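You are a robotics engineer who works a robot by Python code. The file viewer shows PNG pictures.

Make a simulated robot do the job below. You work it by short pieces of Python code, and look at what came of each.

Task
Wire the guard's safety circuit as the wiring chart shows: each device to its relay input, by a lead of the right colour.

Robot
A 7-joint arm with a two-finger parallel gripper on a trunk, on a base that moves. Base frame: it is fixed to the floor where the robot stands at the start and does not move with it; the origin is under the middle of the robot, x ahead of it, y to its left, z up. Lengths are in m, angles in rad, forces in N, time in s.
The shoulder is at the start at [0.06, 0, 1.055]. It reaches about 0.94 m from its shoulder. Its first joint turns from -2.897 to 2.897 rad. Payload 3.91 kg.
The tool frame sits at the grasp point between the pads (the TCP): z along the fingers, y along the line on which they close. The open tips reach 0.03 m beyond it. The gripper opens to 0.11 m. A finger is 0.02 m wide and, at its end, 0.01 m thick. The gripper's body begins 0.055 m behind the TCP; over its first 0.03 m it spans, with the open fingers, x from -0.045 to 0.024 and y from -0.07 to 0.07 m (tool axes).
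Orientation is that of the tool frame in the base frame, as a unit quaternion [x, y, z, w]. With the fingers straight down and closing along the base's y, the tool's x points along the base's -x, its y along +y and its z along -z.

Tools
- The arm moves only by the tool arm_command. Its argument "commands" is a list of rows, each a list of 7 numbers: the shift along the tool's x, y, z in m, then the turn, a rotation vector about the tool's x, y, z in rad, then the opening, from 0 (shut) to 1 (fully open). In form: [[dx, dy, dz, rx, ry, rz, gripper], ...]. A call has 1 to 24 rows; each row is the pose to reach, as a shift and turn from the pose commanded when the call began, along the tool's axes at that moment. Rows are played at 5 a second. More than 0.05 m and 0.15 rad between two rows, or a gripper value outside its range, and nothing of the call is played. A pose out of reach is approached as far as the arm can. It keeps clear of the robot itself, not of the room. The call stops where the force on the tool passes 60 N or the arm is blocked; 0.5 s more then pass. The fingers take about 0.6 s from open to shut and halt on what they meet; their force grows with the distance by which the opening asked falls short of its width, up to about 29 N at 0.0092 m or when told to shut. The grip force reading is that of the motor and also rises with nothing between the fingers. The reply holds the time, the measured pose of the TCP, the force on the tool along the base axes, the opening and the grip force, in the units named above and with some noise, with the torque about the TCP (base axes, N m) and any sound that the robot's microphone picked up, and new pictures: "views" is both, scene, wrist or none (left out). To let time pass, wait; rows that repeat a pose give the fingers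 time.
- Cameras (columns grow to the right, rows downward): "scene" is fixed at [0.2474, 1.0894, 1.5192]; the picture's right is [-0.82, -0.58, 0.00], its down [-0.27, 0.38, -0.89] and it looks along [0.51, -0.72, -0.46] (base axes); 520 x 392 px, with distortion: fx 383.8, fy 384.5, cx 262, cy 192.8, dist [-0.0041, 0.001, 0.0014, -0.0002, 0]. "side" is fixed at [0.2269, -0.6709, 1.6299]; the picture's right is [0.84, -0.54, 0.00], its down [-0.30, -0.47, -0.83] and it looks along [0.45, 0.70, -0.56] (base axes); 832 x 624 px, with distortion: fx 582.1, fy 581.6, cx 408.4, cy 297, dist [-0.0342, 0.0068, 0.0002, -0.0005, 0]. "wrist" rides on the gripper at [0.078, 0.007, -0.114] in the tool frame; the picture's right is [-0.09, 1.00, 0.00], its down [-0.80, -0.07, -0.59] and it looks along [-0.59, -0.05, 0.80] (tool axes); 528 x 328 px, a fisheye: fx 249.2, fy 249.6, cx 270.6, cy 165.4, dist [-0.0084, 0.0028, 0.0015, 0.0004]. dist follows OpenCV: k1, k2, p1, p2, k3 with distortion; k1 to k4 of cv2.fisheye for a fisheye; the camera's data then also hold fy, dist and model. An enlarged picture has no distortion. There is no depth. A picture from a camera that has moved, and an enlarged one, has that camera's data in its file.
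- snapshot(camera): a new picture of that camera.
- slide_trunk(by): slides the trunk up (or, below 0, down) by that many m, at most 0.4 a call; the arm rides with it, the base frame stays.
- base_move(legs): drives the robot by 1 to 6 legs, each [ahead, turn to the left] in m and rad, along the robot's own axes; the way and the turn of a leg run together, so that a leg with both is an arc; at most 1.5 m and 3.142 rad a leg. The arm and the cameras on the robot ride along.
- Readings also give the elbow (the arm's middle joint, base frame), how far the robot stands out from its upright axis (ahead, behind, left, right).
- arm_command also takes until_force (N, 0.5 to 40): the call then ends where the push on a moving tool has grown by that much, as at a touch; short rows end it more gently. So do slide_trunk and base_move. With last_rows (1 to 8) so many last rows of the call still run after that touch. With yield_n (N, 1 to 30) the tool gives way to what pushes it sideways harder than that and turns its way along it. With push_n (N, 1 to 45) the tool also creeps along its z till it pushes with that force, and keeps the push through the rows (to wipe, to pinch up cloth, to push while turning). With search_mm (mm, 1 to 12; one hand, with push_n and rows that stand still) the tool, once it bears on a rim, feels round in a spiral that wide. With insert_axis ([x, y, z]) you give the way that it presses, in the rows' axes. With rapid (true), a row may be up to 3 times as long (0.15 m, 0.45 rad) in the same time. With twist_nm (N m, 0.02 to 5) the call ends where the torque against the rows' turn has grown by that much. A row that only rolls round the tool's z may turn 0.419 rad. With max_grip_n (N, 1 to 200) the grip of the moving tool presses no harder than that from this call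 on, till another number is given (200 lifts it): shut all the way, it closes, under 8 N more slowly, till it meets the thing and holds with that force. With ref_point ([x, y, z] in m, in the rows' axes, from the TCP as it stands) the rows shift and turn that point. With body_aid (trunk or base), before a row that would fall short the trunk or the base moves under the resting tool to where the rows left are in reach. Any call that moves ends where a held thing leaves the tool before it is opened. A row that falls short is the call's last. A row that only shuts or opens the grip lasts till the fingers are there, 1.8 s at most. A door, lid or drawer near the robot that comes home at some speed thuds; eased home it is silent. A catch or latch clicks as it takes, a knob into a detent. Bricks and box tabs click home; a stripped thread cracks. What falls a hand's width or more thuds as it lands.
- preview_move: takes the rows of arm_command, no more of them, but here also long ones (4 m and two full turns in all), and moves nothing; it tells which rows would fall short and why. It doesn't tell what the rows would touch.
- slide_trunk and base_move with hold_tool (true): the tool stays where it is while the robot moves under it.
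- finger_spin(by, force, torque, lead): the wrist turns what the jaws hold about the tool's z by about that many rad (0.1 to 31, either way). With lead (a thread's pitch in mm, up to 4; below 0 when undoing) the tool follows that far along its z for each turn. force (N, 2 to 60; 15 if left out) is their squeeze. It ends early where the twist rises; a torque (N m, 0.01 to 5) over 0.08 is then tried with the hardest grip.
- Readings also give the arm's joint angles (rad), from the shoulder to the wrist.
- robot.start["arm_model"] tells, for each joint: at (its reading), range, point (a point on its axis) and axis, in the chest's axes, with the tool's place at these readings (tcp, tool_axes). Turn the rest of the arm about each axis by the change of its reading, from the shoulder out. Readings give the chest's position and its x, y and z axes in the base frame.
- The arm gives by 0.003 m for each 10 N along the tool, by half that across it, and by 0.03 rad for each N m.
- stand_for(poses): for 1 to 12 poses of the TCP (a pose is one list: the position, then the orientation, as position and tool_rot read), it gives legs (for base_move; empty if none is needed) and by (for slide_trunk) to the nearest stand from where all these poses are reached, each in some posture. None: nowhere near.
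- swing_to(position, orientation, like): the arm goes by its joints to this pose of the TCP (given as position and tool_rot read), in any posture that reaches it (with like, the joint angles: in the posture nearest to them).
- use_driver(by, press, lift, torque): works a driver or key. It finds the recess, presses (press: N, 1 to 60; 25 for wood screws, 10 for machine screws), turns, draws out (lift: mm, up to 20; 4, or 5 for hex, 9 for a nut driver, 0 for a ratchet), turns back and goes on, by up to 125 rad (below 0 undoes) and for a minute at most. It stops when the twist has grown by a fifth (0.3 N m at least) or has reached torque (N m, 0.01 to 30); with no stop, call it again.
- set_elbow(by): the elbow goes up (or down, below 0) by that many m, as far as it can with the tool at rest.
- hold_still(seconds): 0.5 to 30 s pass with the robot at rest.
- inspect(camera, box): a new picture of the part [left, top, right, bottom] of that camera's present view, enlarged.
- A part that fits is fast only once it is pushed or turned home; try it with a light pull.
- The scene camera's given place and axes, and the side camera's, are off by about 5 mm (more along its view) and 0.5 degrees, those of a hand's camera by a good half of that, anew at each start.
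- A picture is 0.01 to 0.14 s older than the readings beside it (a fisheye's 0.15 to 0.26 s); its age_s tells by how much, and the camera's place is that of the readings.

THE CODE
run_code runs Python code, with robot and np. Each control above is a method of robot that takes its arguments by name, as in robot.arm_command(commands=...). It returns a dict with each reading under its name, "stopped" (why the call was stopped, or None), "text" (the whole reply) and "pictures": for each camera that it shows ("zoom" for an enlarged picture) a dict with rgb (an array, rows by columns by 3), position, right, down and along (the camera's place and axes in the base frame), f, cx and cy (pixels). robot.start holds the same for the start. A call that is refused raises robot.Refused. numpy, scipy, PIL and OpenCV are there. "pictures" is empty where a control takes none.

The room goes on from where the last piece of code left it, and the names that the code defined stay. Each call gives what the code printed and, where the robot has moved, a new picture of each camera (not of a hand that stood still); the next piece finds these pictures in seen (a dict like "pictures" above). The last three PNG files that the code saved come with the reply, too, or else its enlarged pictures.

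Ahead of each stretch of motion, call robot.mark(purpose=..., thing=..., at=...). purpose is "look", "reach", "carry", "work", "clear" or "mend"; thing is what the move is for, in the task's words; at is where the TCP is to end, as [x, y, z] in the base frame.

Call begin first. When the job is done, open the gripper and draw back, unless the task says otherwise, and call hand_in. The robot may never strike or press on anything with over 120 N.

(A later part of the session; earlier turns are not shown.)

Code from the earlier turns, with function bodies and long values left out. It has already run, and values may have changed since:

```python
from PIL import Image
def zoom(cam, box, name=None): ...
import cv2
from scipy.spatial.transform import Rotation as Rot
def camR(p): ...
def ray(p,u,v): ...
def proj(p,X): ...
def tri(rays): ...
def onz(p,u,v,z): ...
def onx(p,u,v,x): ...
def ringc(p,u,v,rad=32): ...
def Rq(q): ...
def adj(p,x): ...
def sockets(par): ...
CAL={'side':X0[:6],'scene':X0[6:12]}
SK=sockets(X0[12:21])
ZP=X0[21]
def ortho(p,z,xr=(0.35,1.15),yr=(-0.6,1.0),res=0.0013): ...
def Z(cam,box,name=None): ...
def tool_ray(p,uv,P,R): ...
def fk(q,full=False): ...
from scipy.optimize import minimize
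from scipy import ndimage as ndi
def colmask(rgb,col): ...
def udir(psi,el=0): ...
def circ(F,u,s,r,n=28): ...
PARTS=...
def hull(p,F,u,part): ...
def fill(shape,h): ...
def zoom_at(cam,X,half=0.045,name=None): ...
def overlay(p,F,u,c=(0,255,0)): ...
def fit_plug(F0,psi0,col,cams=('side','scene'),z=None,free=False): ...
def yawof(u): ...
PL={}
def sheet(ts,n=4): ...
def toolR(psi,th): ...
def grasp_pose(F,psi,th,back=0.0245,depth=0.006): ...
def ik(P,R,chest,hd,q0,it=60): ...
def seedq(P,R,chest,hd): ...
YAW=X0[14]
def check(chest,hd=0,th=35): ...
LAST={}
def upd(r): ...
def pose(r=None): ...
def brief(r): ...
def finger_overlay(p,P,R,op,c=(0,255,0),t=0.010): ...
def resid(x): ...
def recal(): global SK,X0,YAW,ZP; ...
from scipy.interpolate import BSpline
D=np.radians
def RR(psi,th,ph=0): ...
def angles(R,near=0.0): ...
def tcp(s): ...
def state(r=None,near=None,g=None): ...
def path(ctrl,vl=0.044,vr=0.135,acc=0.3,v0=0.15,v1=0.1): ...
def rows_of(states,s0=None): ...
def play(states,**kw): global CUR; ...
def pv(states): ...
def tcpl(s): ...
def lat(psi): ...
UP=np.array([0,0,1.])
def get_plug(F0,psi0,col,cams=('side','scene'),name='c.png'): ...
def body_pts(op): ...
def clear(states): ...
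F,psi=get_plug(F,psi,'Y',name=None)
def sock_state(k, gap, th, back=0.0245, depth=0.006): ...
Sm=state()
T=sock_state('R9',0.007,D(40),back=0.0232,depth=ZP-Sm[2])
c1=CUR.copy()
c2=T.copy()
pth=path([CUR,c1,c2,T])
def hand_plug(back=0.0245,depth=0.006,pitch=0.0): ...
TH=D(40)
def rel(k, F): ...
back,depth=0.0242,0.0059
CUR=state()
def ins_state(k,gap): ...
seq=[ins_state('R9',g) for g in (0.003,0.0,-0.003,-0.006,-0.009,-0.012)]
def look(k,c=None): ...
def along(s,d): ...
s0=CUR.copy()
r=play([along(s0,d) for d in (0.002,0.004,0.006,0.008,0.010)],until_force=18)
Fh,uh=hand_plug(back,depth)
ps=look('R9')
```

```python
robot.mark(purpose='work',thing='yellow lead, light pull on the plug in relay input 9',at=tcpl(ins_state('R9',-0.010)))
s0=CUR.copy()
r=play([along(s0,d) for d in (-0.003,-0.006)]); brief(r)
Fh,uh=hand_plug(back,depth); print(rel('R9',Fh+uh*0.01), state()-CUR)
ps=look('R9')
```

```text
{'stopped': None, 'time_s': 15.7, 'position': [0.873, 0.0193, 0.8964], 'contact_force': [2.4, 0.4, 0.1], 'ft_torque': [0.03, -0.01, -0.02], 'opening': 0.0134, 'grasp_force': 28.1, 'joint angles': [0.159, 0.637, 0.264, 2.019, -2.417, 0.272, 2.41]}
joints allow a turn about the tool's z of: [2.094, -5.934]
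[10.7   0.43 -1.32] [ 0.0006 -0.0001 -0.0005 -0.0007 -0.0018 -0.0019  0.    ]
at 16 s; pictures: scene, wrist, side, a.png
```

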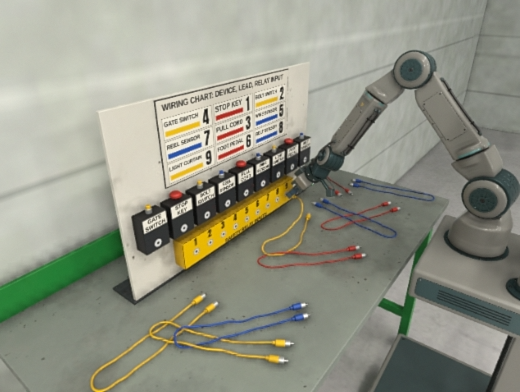

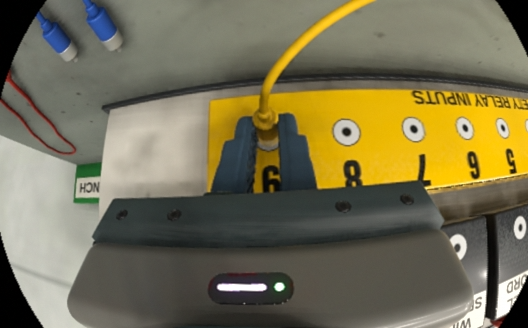

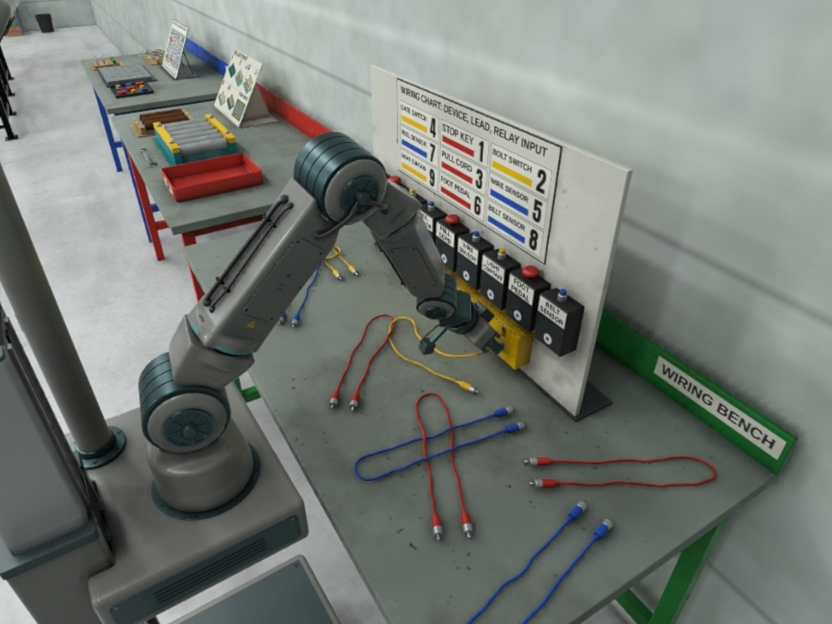

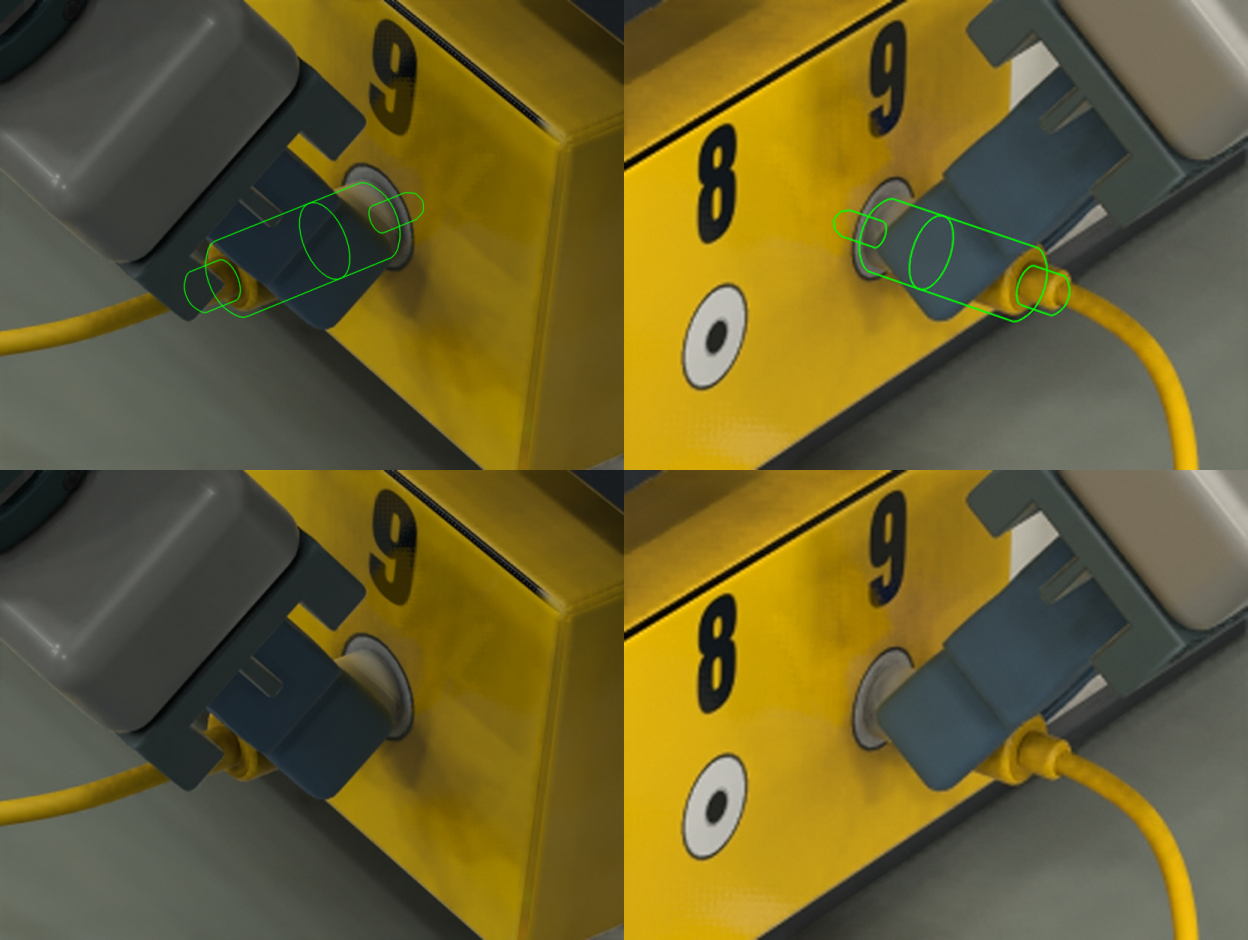

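```python
def leave(s,g=0.030,d=0.035):
    # states that let go of a seated plug and start to draw back along the fingers
    a=np.array(s,float); a[6]=g
    b=a.copy(); b[:3]-=RR(*a[3:6])[:,2]*d
    return a,b
def grasp_state(F,psi,th,g=0.032,back=0.0255,depth=0.006):
    return np.r_[F-udir(psi)*back-UP*depth,psi,th,0,g]
def up(s,h,**kw):
    t=np.array(s,float); t[2]+=h
    if 'back' in kw: t[:3]-=udir(t[3])*kw['back']
    if 'left' in kw: t[:3]+=lat(t[3])*kw['left']
    return t
def shut(s): t=np.array(s,float); t[6]=0; return t
F,psi=get_plug(PL['B2b'][0][0],D(-11.4),'B')
TH=D(40)
G=grasp_state(F,psi,TH)
a,b=leave(CUR)
pth=np.vstack([[a],path([a,b,up(G,0.105,back=0.01),up(G,0.04),G]),[shut(G)]]); clear(pth); pv(pth)
def show_path(pth,name='b.png'):
    ims=[]
    for c in ('side','scene'):
        p=adj(robot.snapshot(camera=c)['pictures'][c],CAL[c]); im=p['rgb'].copy()
        uv=proj(p,pth[:,:3]); cv2.polylines(im,[np.round(uv*16).astype(np.int32)],False,(0,255,0),1,cv2.LINE_AA,4)
        ims.append(cv2.resize(im,(832,624)))
    Image.fromarray(np.hstack(ims)).save(name)
print(np.round(pth,3))
```

```text
side [ 0.8398 -0.1322  0.8065] -11.6
scene [ 0.8395 -0.1326  0.8065] -12.1
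panel {'tips': (0.009, 0), 'fing': (0.025, 0), 'rail': (0.053, 0), 'bulge': (0.039, 0), 'cam': (0.15, 0), 'wrist': (0.073, 0)} table (0.022, 'fing', 9)
10 rows: every row is in reach
[[ 0.884  0.019  0.868 -0.041  0.702  0.004  0.03 ]
 [ 0.875  0.016  0.877 -0.045  0.702  0.004  0.03 ]
 [ 0.86  -0.002  0.888 -0.065  0.702  0.004  0.03 ]
 [ 0.842 -0.036  0.893 -0.105  0.701  0.003  0.031]
 [ 0.826 -0.077  0.89  -0.151  0.7    0.001  0.031]
 [ 0.815 -0.114  0.87  -0.193  0.698  0.     0.032]
 [ 0.814 -0.126  0.835 -0.206  0.698  0.     0.032]
 [ 0.815 -0.127  0.811 -0.207  0.698  0.     0.032]
 [ 0.815 -0.127  0.8   -0.207  0.698  0.     0.032]
 [ 0.815 -0.127  0.8   -0.207  0.698  0.     0.   ]]
at 16 s; pictures: scene, wrist, side, c.png
```

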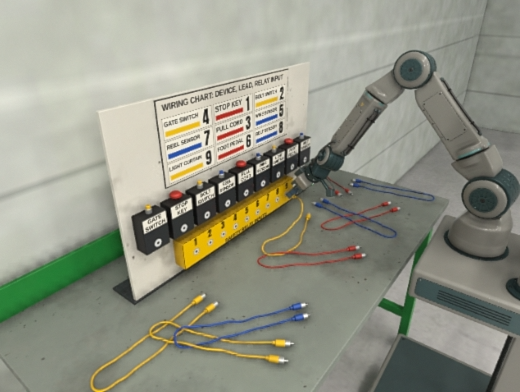

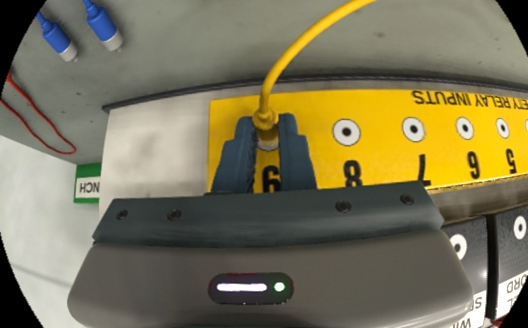

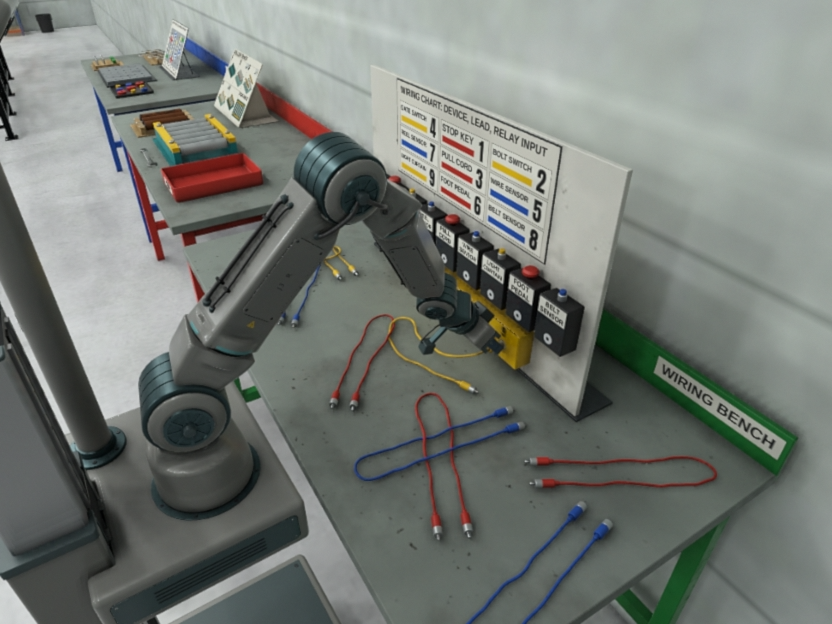

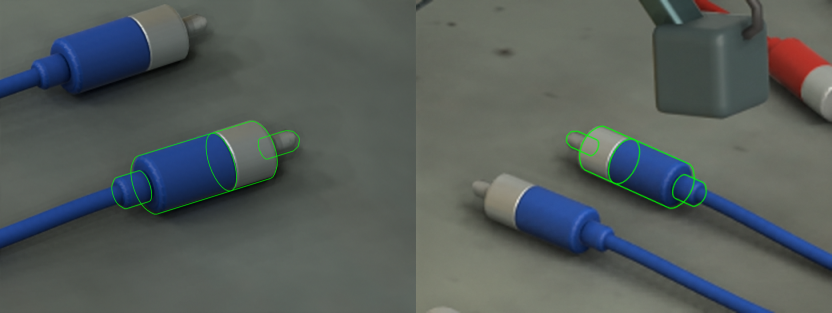

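```python
def path(ctrl,vl=0.044,vr=0.135,acc=0.3,dec=0.2,v0=0.15,v1=0.05):
    c=np.array(ctrl,float); k=min(3,len(c)-1); n=len(c)
    t=np.r_[np.zeros(k),np.linspace(0,1,n-k+1),np.ones(k)]
    S=BSpline(t,c,k)(np.linspace(0,1,400)); T=[tcp(s) for s in S]
    ds=np.array([max(np.linalg.norm(T[i+1][0]-T[i][0])/vl,np.linalg.norm(Rot.from_matrix(T[i][1].T@T[i+1][1]).as_rotvec())/vr,abs(S[i+1,6]-S[i,6])/0.03,1e-6) for i in range(len(S)-1)])
    s=np.r_[0,np.cumsum(ds)]; sm=(s[1:]+s[:-1])/2
    v=np.minimum(1,np.minimum(np.sqrt(v0**2+2*acc*sm),np.sqrt(v1**2+2*dec*(s[-1]-sm))))
    tt=np.r_[0,np.cumsum(ds/v)]; N=max(1,int(np.ceil(tt[-1])))
    ti=np.linspace(0,tt[-1],N+1)[1:]
    return np.array([np.interp(ti,tt,S[:,j]) for j in range(7)]).T
def release(thing,g=0.028,d=0.030):
    global CUR
    a,b=leave(CUR,g,d)
    robot.mark(purpose='clear',thing=thing,at=tcpl(b))
    r=play([a,a+(b-a)*0.3,a+(b-a)*0.75,b]); dv=state()-CUR; print('release',r['stopped'],r['contact_force'],np.round(dv[:6],4), 'heard' in r['text'] and r['text'].split('heard')[1][:30]); CUR=state()
    return r
release('yellow lead, plug in relay input 9')
c1=up(CUR,0.012,back=0.012)
pth=path([CUR,c1,up(G,0.10,back=0.01),up(G,0.05),up(G,0.025),G]); clear(pth); print(np.round(pth,3))
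robot.mark(purpose='reach',thing='blue lead, first plug (for relay input 8)',at=tcpl(G))
r=play(np.vstack([pth,[shut(G)]])); brief(r); print(state()-G)
def grasp_info(F,psi):
    global back,depth,THG
    s=state(); back=(F-s[:3])@udir(s[3]); depth=F[2]-s[2]; THG=s[4]
    print('back %.4f depth %.4f lateral %.4f tilt %.1f'%(back,depth,(F-s[:3])@lat(s[3]),np.degrees(THG)))
    zoom('wrist',[205,70,335,190],'b.png')
grasp_info(F,psi)
```

```text
release None [-0.8, 0.2, 0.1] [ 0.001   0.0001  0.0003 -0.0033  0.0001 -0.0031] False
panel {'tips': (0.035, 0), 'fing': (0.051, 0), 'rail': (0.079, 0), 'bulge': (0.065, 0), 'cam': (0.176, 0), 'wrist': (0.099, 0)} table (0.022, 'fing', 8)
[[ 0.857  0.013  0.896 -0.053  0.702  0.001  0.028]
 [ 0.846 -0.01   0.899 -0.078  0.701  0.001  0.029]
 [ 0.832 -0.046  0.899 -0.118  0.7    0.001  0.03 ]
 [ 0.819 -0.087  0.893 -0.164  0.699  0.     0.031]
 [ 0.811 -0.121  0.875 -0.201  0.698  0.     0.032]
 [ 0.814 -0.127  0.845 -0.207  0.698  0.     0.032]
 [ 0.815 -0.127  0.822 -0.207  0.698  0.     0.032]
 [ 0.815 -0.127  0.807 -0.207  0.698  0.     0.032]
 [ 0.815 -0.127  0.8   -0.207  0.698  0.     0.032]]
{'stopped': None, 'time_s': 19.9, 'position': [0.801, -0.1237, 0.832], 'contact_force': [0.0, -0.5, 0.7], 'ft_torque': [0.01, 0.0, -0.04], 'opening': 0.0134, 'grasp_force': 29.1, 'joint angles': [0.773, 0.834, 0.616, 2.189, -2.642, 0.557, 2.325]}
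joints allow a turn about the tool's z of: [2.094, -5.585]
[-0.0023  0.0012  0.0021  0.0011  0.001   0.0026 -0.032 ]
back 0.0280 depth 0.0039 lateral -0.0007 tilt 40.1
at 20 s; pictures: scene, wrist, side, b.png
```

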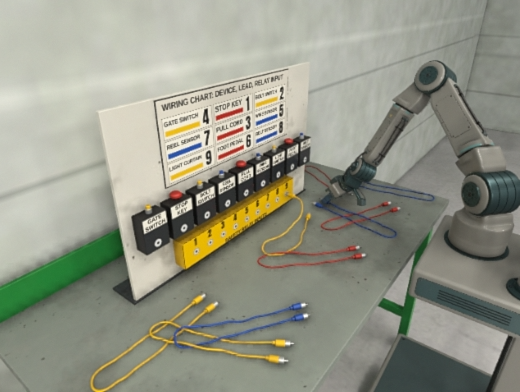

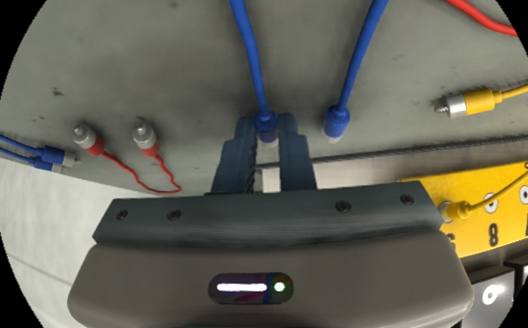

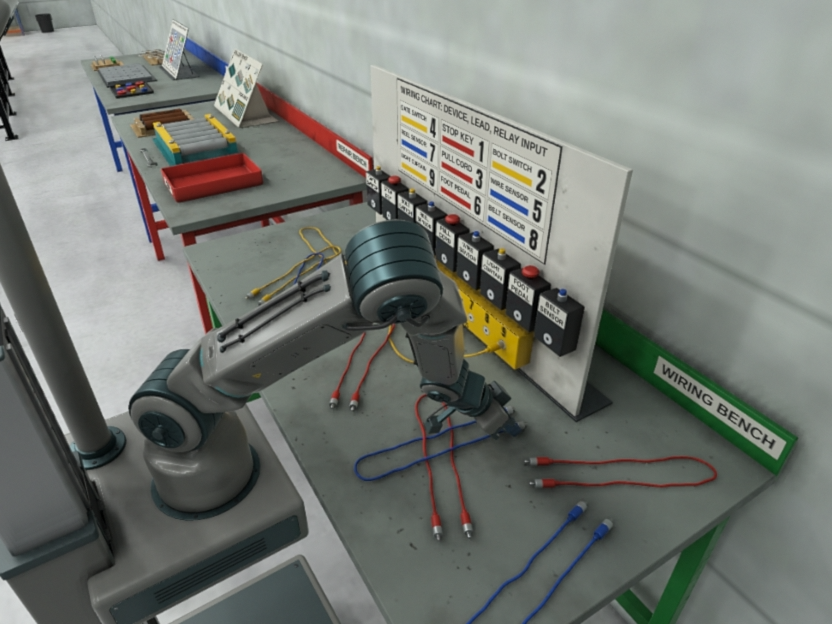

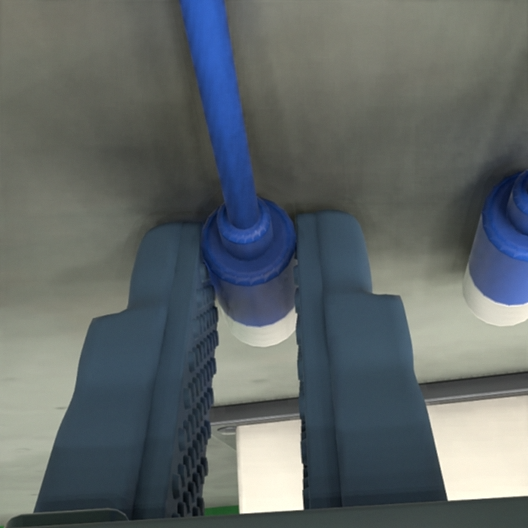

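```python
print(LAST['chest position'],LAST['robot x, y, heading'])
TH=THG
T=sock_state('R8',0.007,TH,back,depth)
pth=path([CUR,up(CUR,0.03),up(CUR,0.085),up(T,0.03,back=0.065),up(T,0.004,back=0.03),T]); clear(pth); pv(pth); print(np.round(pth,3))
robot.mark(purpose='carry',thing='blue lead, first plug to relay input 8',at=tcpl(T))
r=play(pth); brief(r); print(state()-T); print(LAST['chest position'],LAST['robot x, y, heading'])
Fh,uh=hand_plug(back,depth); print(rel('R8',Fh+uh*0.01))
ps=look('R8'); zoom('wrist',[205,70,335,190],'b.png');
```

```text
[0.2281, -0.0006, 1.0553] [0.2256, -0.0027, 0.0]
panel {'tips': (0.03, 10), 'fing': (0.046, 10), 'rail': (0.074, 10), 'bulge': (0.06, 10), 'cam': (0.171, 10), 'wrist': (0.093, 10)} table (0.034, 'fing', 0)
11 rows: every row is in reach
[[ 0.815 -0.127  0.812 -0.207  0.698  0.     0.   ]
 [ 0.815 -0.125  0.836 -0.205  0.698  0.     0.   ]
 [ 0.813 -0.107  0.865 -0.191  0.698  0.     0.   ]
 [ 0.811 -0.07   0.882 -0.16   0.698  0.     0.   ]
 [ 0.809 -0.03   0.89  -0.127  0.699  0.     0.   ]
 [ 0.809  0.012  0.893 -0.093  0.699  0.     0.   ]
 [ 0.813  0.048  0.891 -0.063  0.699  0.     0.   ]
 [ 0.827  0.071  0.882 -0.044  0.699  0.     0.   ]
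 [ 0.846  0.075  0.875 -0.04   0.699  0.     0.   ]
 [ 0.859  0.075  0.871 -0.04   0.699  0.     0.   ]
 [ 0.865  0.075  0.87  -0.04   0.699  0.     0.   ]]
{'stopped': None, 'time_s': 22.7, 'position': [0.8535, 0.0771, 0.8999], 'contact_force': [-0.5, -0.6, -0.1], 'ft_torque': [-0.02, -0.02, -0.03], 'opening': 0.0134, 'grasp_force': 29.2, 'joint angles': [0.274, 0.684, 0.572, 2.054, -2.112, 0.482, 2.101]}
joints allow a turn about the tool's z of: [1.92, -6.109]
[-0.0003  0.0014  0.0001  0.001  -0.0013 -0.0008  0.    ]
[0.2267, 0.0005, 1.0569] [0.2256, -0.0027, 0.0]
[-7.35  1.48  0.01]
at 23 s; pictures: scene, wrist, side, a.png, b.png
```

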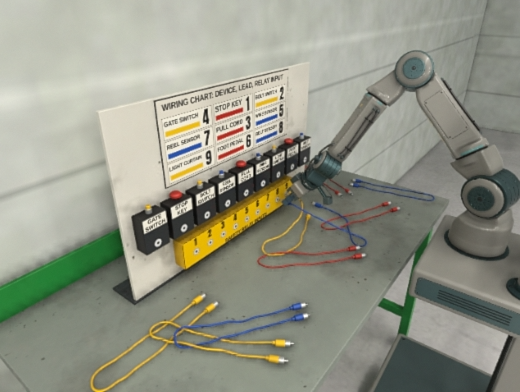

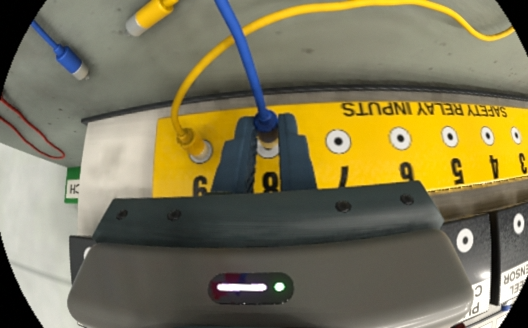

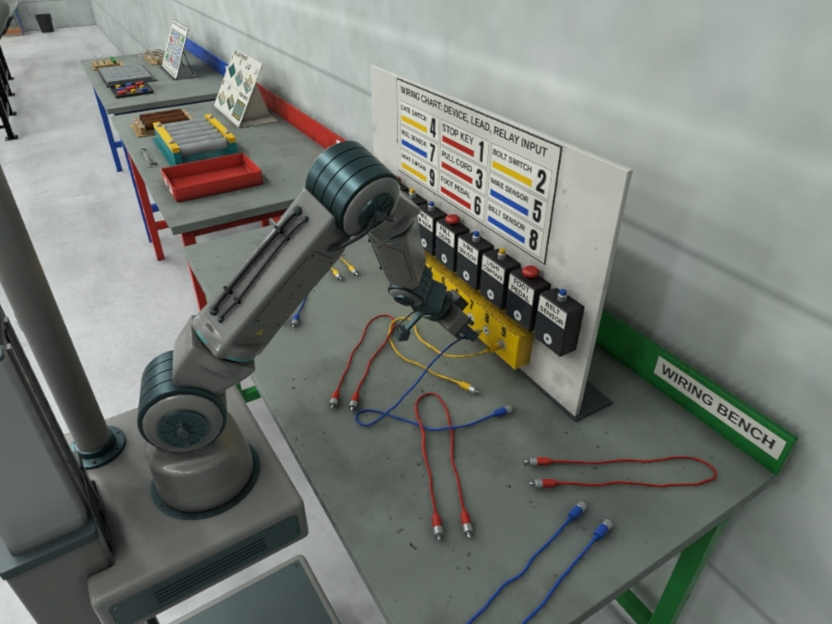

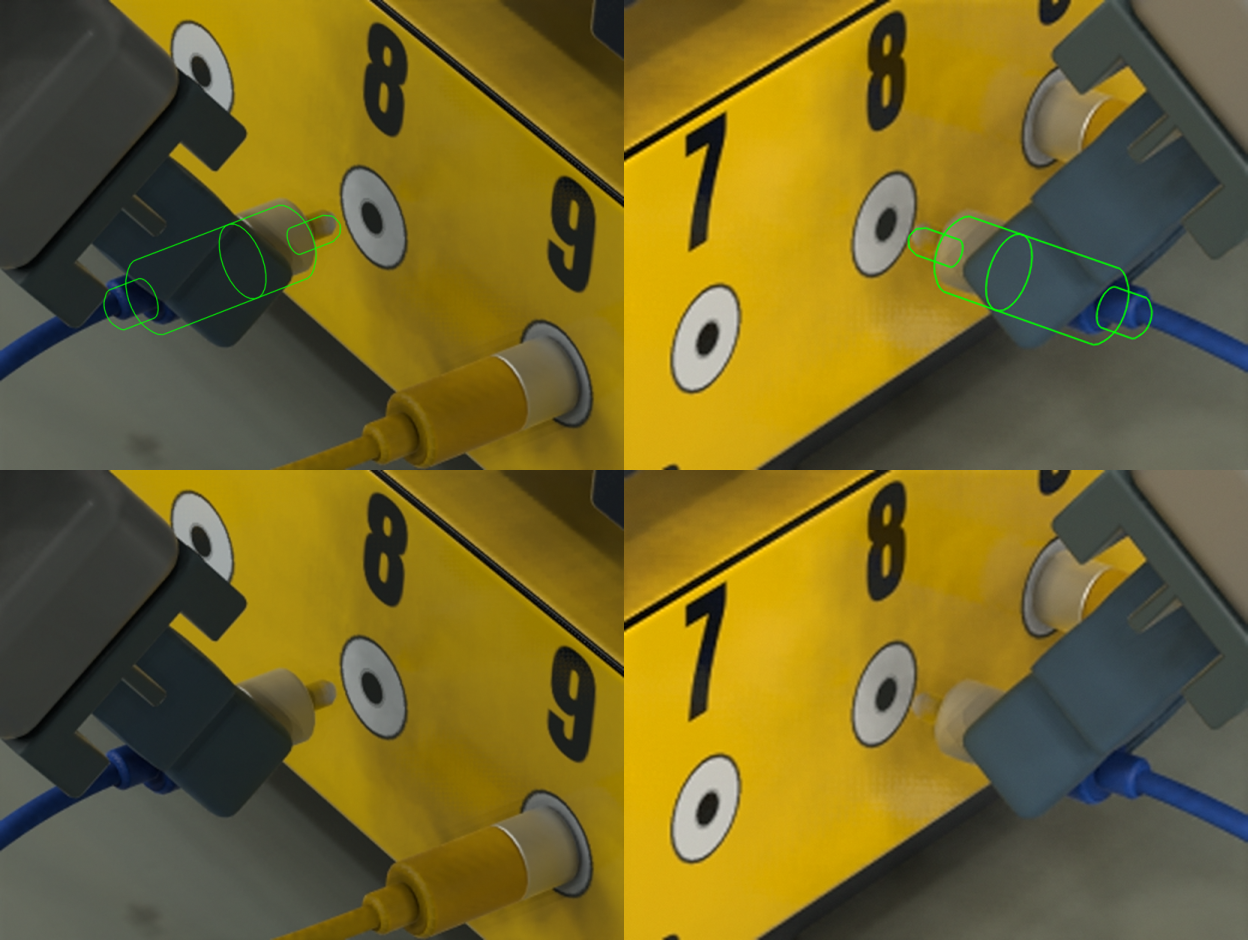

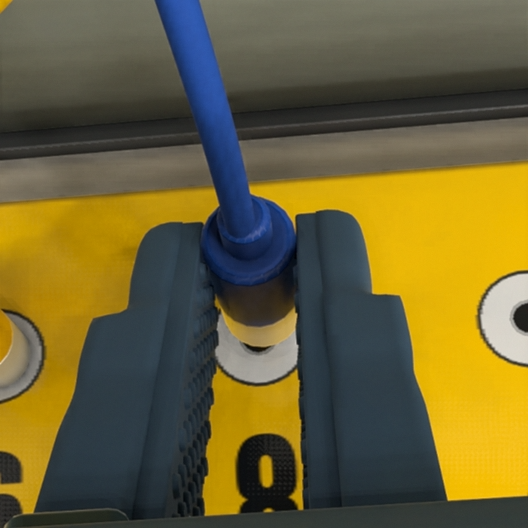

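```python
def finger_hulls(p,P,R,op):
    hs=[]
    sy=1 if (p['position']-P)@R[:,1]>0 else -1
    for x,ty,zs in ((.0105,.011,(0.0305,0.0)),(.0105,.016,(0.002,-0.055))):
        V=np.array([[sx*x,sy*(op/2+t),z] for sx in (-1,1) for t in (0,ty) for z in zs]); hs.append(cv2.convexHull(proj(p,P+V@R.T).astype(np.float32))[:,0])
    V=np.array([[a,b,c] for a in (-.025,.025) for b in (-.06,.06) for c in (-.054,-.1)]); hs.append(cv2.convexHull(proj(p,P+V@R.T).astype(np.float32))[:,0])
    return hs
def edge_pts(p,F,u,occ,parts=('pin','sil')):
    H={k:hull(p,F,u,k) for k in PARTS}; pts=[];ns=[]
    sc_=p['f']/((F-p['position'])@p['along'])/1000
    for k in parts:
        h=H[k].astype(float); c=h.mean(0)
        for i in range(len(h)):
            a,b=h[i],h[(i+1)%len(h)]; L=np.linalg.norm(b-a)
            if L<1e-6: continue
            n=np.array([b[1]-a[1],a[0]-b[0]])/L
            m=max(1,int(L/(0.3*sc_)))
            for t in (np.arange(m)+.5)/m:
                q=a+(b-a)*t; qq=(float(q[0]),float(q[1]))
                if any(cv2.pointPolygonTest(o,qq,True)>-1.6*sc_ for o in occ): continue
                if any(cv2.pointPolygonTest(H[j],qq,True)>-0.1*sc_ for j in ('sil','col') if j!=k and not (k=='sil' and j=='pin')): continue
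                pts.append(q); ns.append(n*L/m)
    return np.array(pts),np.array(ns),sc_
def fit_hand(ps,F,u,rng=2.6):
    P,R=pose(); data=[]
    for p in ps:
        pts,ns,s=edge_pts(p,F,u,finger_hulls(p,P,R,0.0135))
        if len(pts)<8: print(p['cam'],'hidden'); continue
        lab=cv2.cvtColor(p['rgb'],cv2.COLOR_RGB2LAB).astype(float)
        gx=np.dstack([ndi.gaussian_filter(lab[...,i],0.22*s,order=(0,1)) for i in range(3)])*s; gy=np.dstack([ndi.gaussian_filter(lab[...,i],0.22*s,order=(1,0)) for i in range(3)])*s
        data.append((p,pts,ns,gx,gy,s))
    def score(d,sh):
        p,pts,ns,gx,gy,s=d; q=pts+sh; L=np.linalg.norm(ns,axis=1); n=ns/L[:,None]
        X=np.stack([ndi.map_coordinates(gx[...,i],[q[:,1],q[:,0]],order=1) for i in range(3)],1); Y=np.stack([ndi.map_coordinates(gy[...,i],[q[:,1],q[:,0]],order=1) for i in range(3)],1)
        g=np.linalg.norm(X*n[:,:1]+Y*n[:,1:],axis=1); t=np.linalg.norm(-X*n[:,1:]+Y*n[:,:1],axis=1)
        return (np.tanh(np.maximum(g-t,0)/25)*L).sum()/L.sum()
    rays=[]; 
    for d in data:
        s=d[5]; g=np.arange(-rng,rng+.01,0.2)*s
        M=np.array([[score(d,np.array([a,b])) for a in g] for b in g]); j,i=np.unravel_index(M.argmax(),M.shape)
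        sh=minimize(lambda x:-score(d,x),[g[i],g[j]],method='Nelder-Mead',options=dict(initial_simplex=np.array([g[i],g[j]])+np.array([[0,0],[1,0],[0,1]])*0.15*s,xatol=0.05)).x
        print(d[0]['cam'],'shift mm',np.round(sh/s,2),'score',round(M.max(),2))
        rays.append(ray(d[0],*(proj(d[0],F+u*0.004)[0]+sh)))
    # weak prior on the sideways place, from the fingers
    A=np.zeros((3,3));b=np.zeros(3)
    for o,dd in rays: M=np.eye(3)-np.outer(dd,dd);A+=M;b+=M@o
    w=0.05; y=R[:,1]; A+=w*np.outer(y,y); b+=w*y*(y@(F+u*0.004))
    X=np.linalg.solve(A,b); print('miss mm',[round(np.linalg.norm(np.cross(X-o,dd))*1000,2) for o,dd in rays])
    return X-u*0.004
def show2(ps,F,u,name='a.png'):
    a=[cv2.resize(overlay(p,F,u),(624,470),interpolation=cv2.INTER_AREA if p['cam']=='side' else cv2.INTER_CUBIC) for p in ps]
    b=[cv2.resize(p['rgb'],(624,470),interpolation=cv2.INTER_AREA if p['cam']=='side' else cv2.INTER_CUBIC) for p in ps]
    Image.fromarray(np.vstack([np.hstack(a),np.hstack(b)])).save(name)
Fv=fit_hand(ps,Fh,uh); print(rel('R8',Fv+uh*0.01),rel('R8',Fh+uh*0.01)); show2(ps,Fv,uh)
for p in ps:
    c=ringc(p,*proj(p,SK['R8'])[0]+0,rad=85 if p['cam']=='side' else 55); print(c-proj(p,SK['R8'])[0] if c is not None else None)
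```

```text
side shift mm [-0.34 -1.24] score 0.84
scene shift mm [ 0.14 -1.16] score 0.64
miss mm [np.float64(0.02), np.float64(0.02)]
[-7.69  1.73  1.54] [-7.35  1.48  0.01]
[0.4104 0.7524]
[0.1473 0.4724]
at 23 s; pictures: a.png
```

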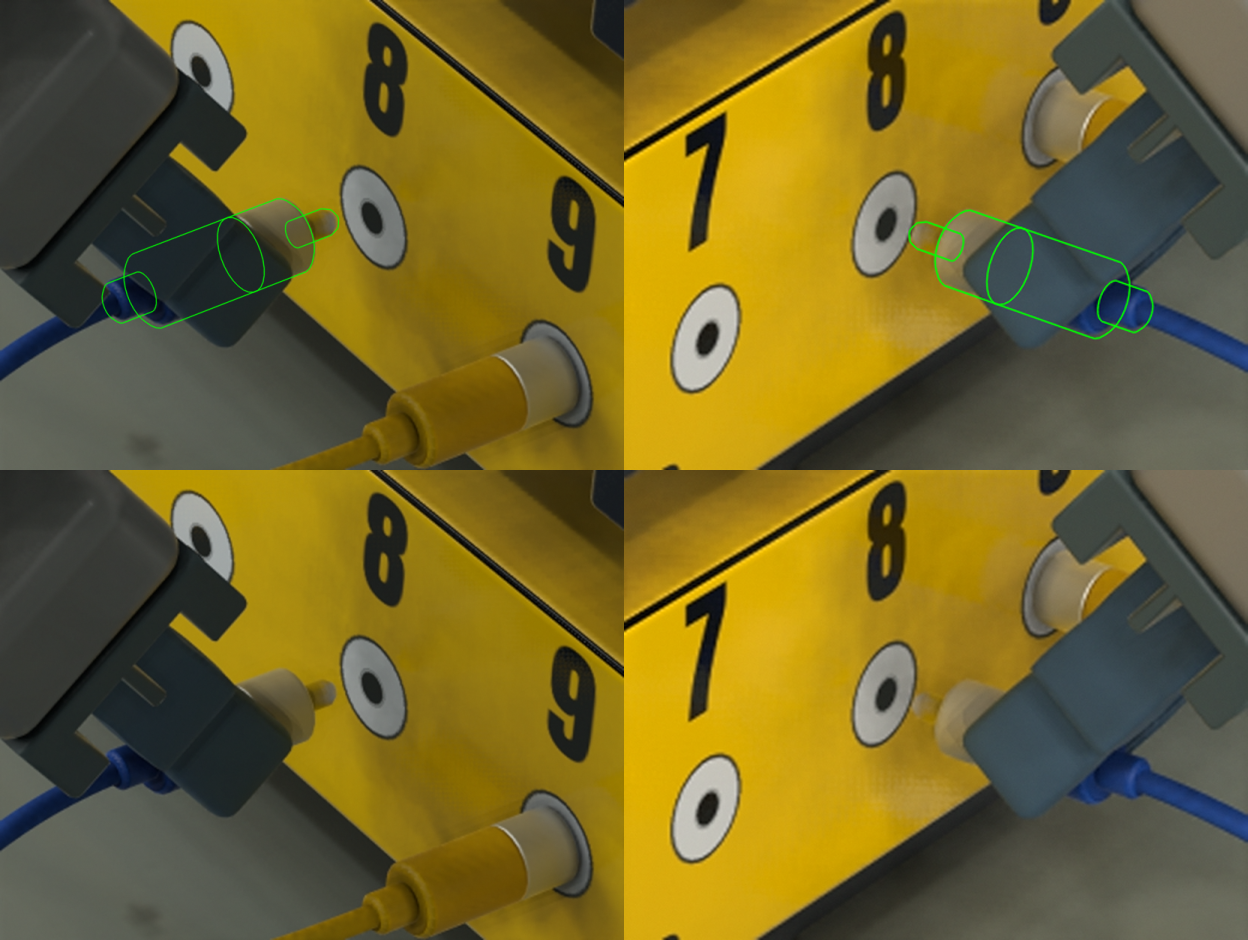

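```python
def heard(r): return r['text'].split('heard:')[1].split('\n')[0].strip() if 'heard:' in r['text'] else None
def insert(k,tip,thing,lim=17,deep=15.5,dang=(0,0)):
    global CUR
    s0=CUR.copy(); m0=state(); f0=np.array(LAST['contact_force'])
    def at(a,w=1):
        s=s0.copy(); s[:3]+=udir(YAW)*(a-tip[0])*1e-3-w*(lat(YAW)*tip[1]+UP*tip[2])*1e-3; s[3]+=w*dang[0]; s[4]+=w*dang[1]; return s
    seq=[at(max(tip[0]+2.5,-4.5))]+[at(a) for a in (-1.5,1.5,5,8.5,12,deep) if a>tip[0]+3]
    robot.mark(purpose='work',thing=thing,at=tcpl(at(10)))
    r=upd(robot.arm_command(commands=rows_of(seq),until_force=lim))
    m1=state(); d=(m1[:3]-m0[:3])*1000; now=np.array(tip)+[d@udir(YAW),d@lat(YAW),d[2]]
    f=np.array(r['contact_force']); print('push:',r['stopped'],'| heard',heard(r),'| force',f,'| tip',np.round(now,1),'| q',r['joint angles'])
    if r['stopped'] or not heard(r) or now[0]<8.5:
        CUR=m1 if r['stopped'] else seq[-1]; return False
    CUR=seq[-1]
    push=-f@udir(YAW); bk=(push+3.0)/2.25*1e-3
    r=play([along(CUR,-bk*0.55),along(CUR,-bk)]); m2=state()
    print('pull: force',r['contact_force'],'moved mm',round((m2[:3]-m1[:3])@udir(YAW)*1000,2),heard(r))
    return r['contact_force'][0]>1.2 and (m2[:3]-m1[:3])@udir(YAW)>-0.0012
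ok=insert('R8',rel('R8',Fv+uh*0.01),'blue lead, press plug home in relay input 8 and try it'); print(ok)
def seat_view(k):
    ps=[zoom_at(c,SK[k]-udir(YAW)*0.014,0.022) for c in ('side','scene')]
    a=[cv2.resize(overlay(p,SK[k],udir(YAW)),(520,392),interpolation=cv2.INTER_AREA) for p in ps]
    Image.fromarray(np.hstack(a)).save('a.png')
seat_view('R8')
Image.fromarray(ortho(adj(robot.snapshot(camera='scene')['pictures']['scene'],CAL['scene']),ZP-0.005,xr=(0.42,1.0),yr=(-0.45,0.55),res=0.001)).save('b.png')
```

```text
push: None | heard snap | force [-9.1  1.4  0.6] | tip [8.1 0.  0.5] | q [0.258, 0.703, 0.541, 1.991, -2.053, 0.442, 2.028]
False
at 25 s; pictures: scene, wrist, side, a.png, b.png
```

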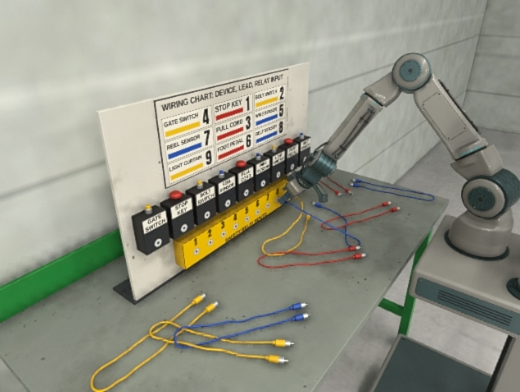

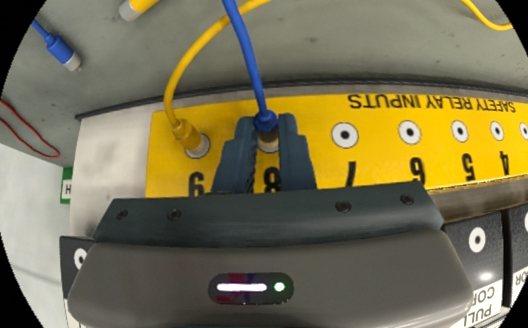

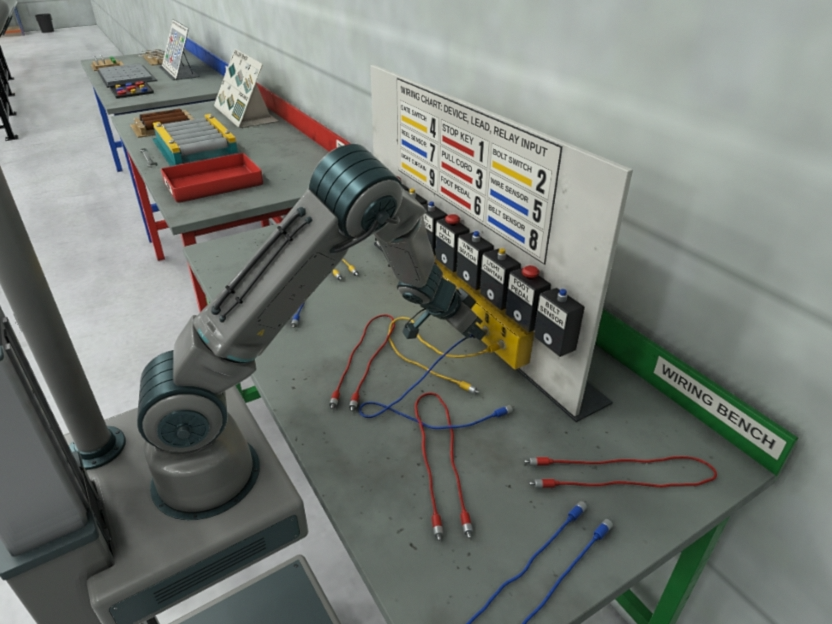

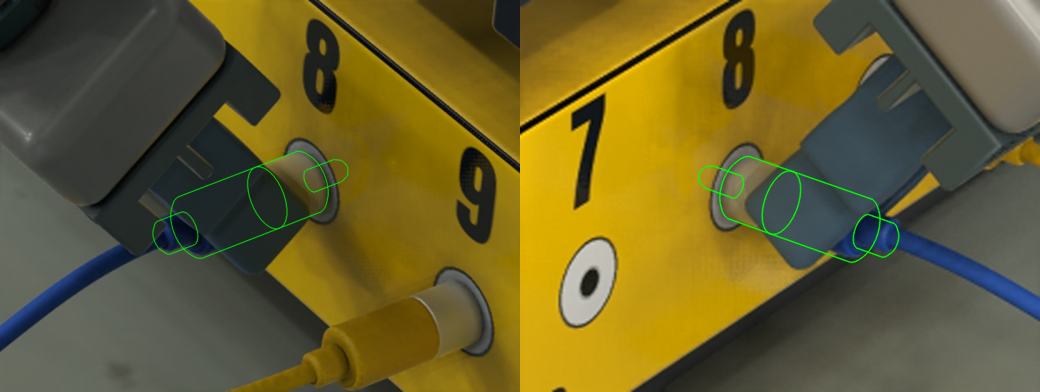

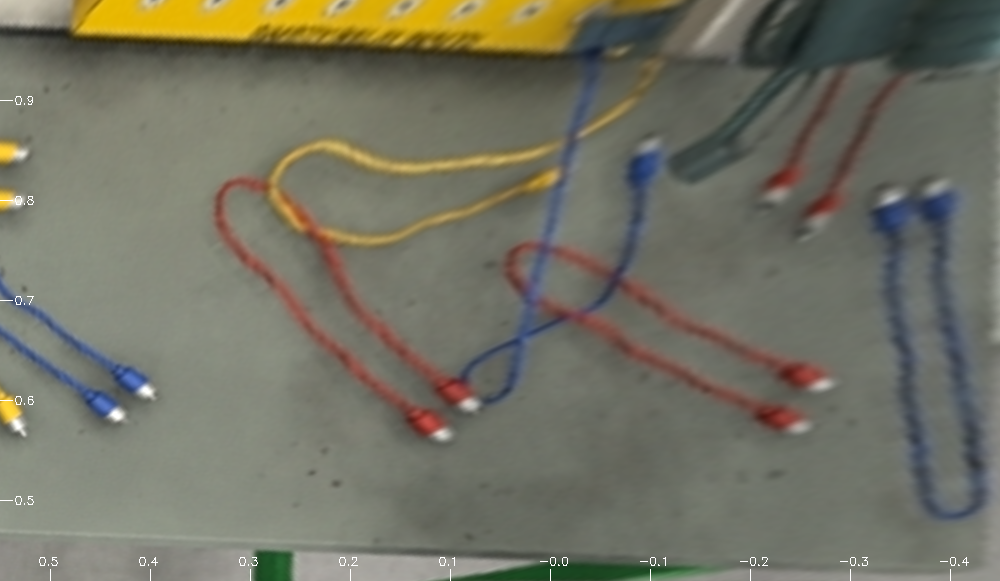

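```python
def pull(f=3.0):
    m1=state(); push=-np.array(LAST['contact_force'])@udir(YAW); bk=(push+f)/2.25*1e-3
    r=play([along(CUR,-bk*0.55),along(CUR,-bk)]); m2=state()
    print('pull: force',r['contact_force'],'moved mm',round((m2[:3]-m1[:3])@udir(YAW)*1000,2),heard(r))
    return r['contact_force'][0]>1.2
print(pull()); seat_view('R8')
F,psi=get_plug((0.829,-0.008),D(-73),'Y',cams=('side',))
Z('side',[350,300,530,435],'b.png');
```

```text
pull: force [1.8, 2.7, -0.4] moved mm 0.09 None
True
side [ 0.8229 -0.0077  0.8065] -69.9
at 25 s; pictures: scene, wrist, side, a.png, c.png, b.png
```

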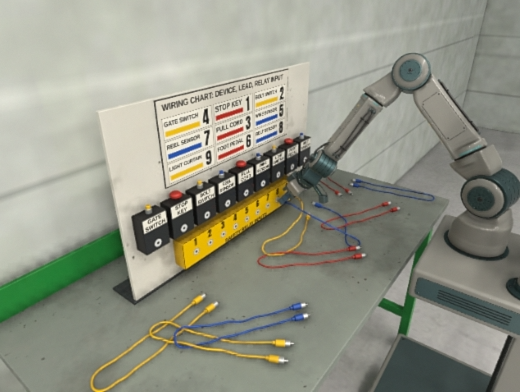

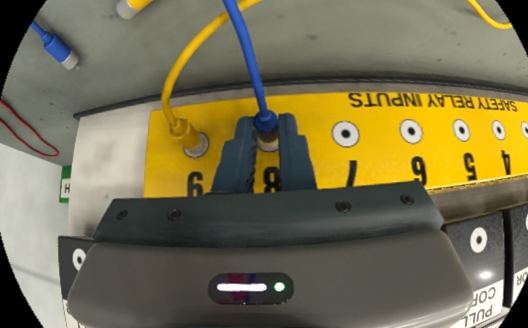

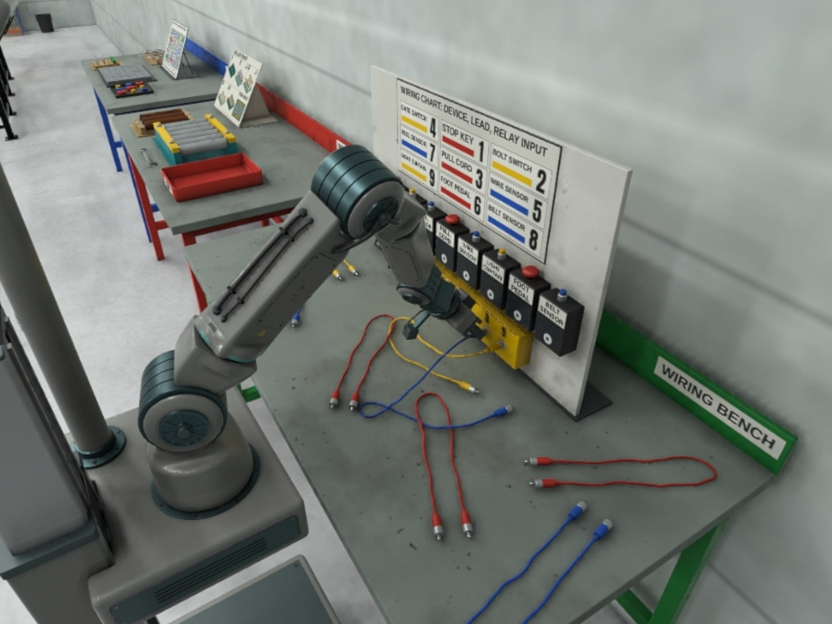

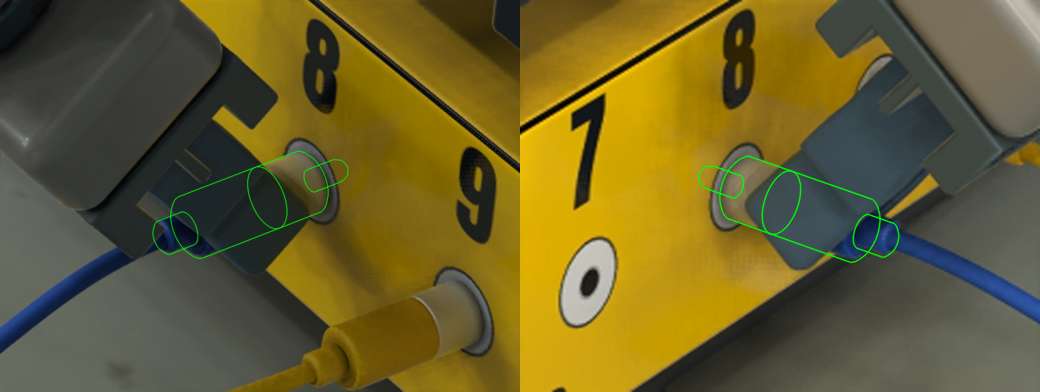

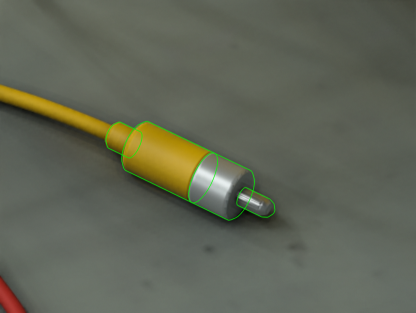

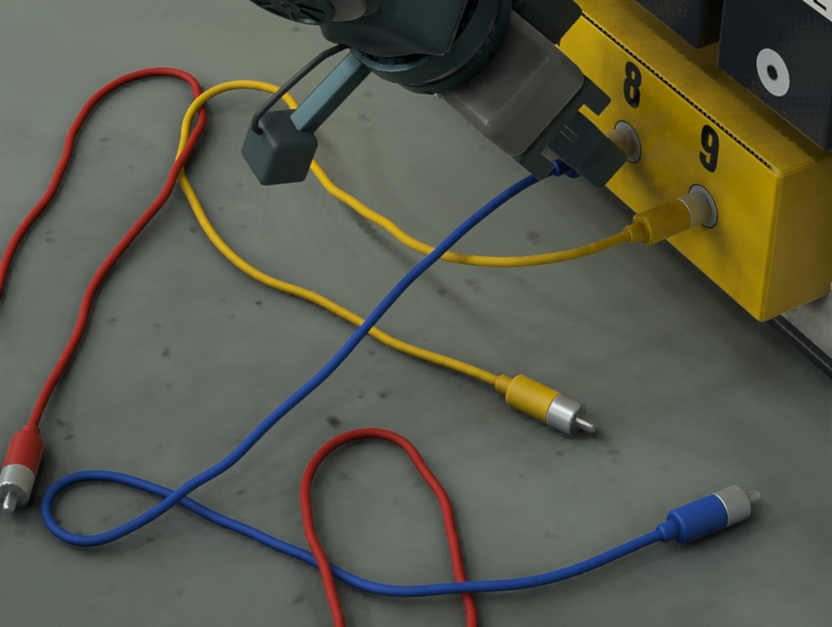

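```python
release('blue lead, plug in relay input 8')
TH=D(30)
F,psi=get_plug(F,psi,'Y',cams=('side',),name=None)
G=grasp_state(F,psi,TH,g=0.036,back=0.026,depth=0.0062); G[:3]-=lat(psi)*0.006
c1=up(CUR,0.012,back=0.015); c1[3]-=D(5)
c2=up(G,0.10,left=-0.025,back=-0.005); c2[3]+=D(8)
pth=path([CUR,c1,c2,up(G,0.045,left=-0.02),up(G,0.022,left=-0.002),G]); clear(pth); pv(pth); print(np.round(pth,3))
robot.mark(purpose='reach',thing='yellow lead, second plug (for the light curtain)',at=tcpl(G))
r=play(pth); brief(r); print(state()-G)
zoom('wrist',[160,20,380,200],'b.png'); zoom_at('side',G[:3]+UP*0.03,0.07,'a.png');
```

```text
release None [0.4, -0.1, 0.8] [-0.0017 -0.0001 -0.0014  0.0036 -0.0032  0.0003] False
side [ 0.8229 -0.0077  0.8065] -69.8
panel {'tips': (0.037, 0), 'fing': (0.053, 0), 'rail': (0.05, 13), 'bulge': (0.066, 0), 'cam': (0.119, 13), 'wrist': (0.071, 13)} table (0.025, 'fing', 13)
14 rows: every row is in reach
[[ 0.857  0.072  0.894 -0.074  0.693  0.     0.028]
 [ 0.85   0.069  0.897 -0.148  0.684  0.     0.029]
 [ 0.841  0.062  0.899 -0.259  0.668  0.     0.029]
 [ 0.832  0.053  0.899 -0.387  0.647  0.     0.03 ]
 [ 0.823  0.045  0.899 -0.514  0.626  0.     0.031]
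 [ 0.815  0.036  0.897 -0.642  0.604  0.     0.032]
 [ 0.808  0.027  0.895 -0.769  0.582  0.     0.033]
 [ 0.8    0.018  0.89  -0.896  0.561  0.     0.034]
 [ 0.794  0.011  0.883 -1.024  0.542  0.     0.035]
 [ 0.79   0.007  0.868 -1.141  0.527  0.     0.036]
 [ 0.796  0.01   0.841 -1.206  0.524  0.     0.036]
 [ 0.804  0.013  0.82  -1.217  0.524  0.     0.036]
 [ 0.808  0.014  0.806 -1.218  0.524  0.     0.036]
 [ 0.808  0.015  0.8   -1.218  0.524  0.     0.036]]
{'stopped': None, 'time_s': 29.9, 'position': [0.806, 0.0205, 0.8327], 'contact_force': [0.2, 0.9, 0.7], 'ft_torque': [0.04, -0.02, -0.01], 'opening': 0.0364, 'grasp_force': 0.0, 'joint angles': [0.093, 0.836, 0.433, 1.852, -1.234, 0.899, 2.428]}
joints allow a turn about the tool's z of: [2.443, -5.411]
[-0.0001 -0.0001  0.0014 -0.0046  0.0009  0.0023  0.    ]
at 30 s; pictures: scene, wrist, side, b.png, a.png
```

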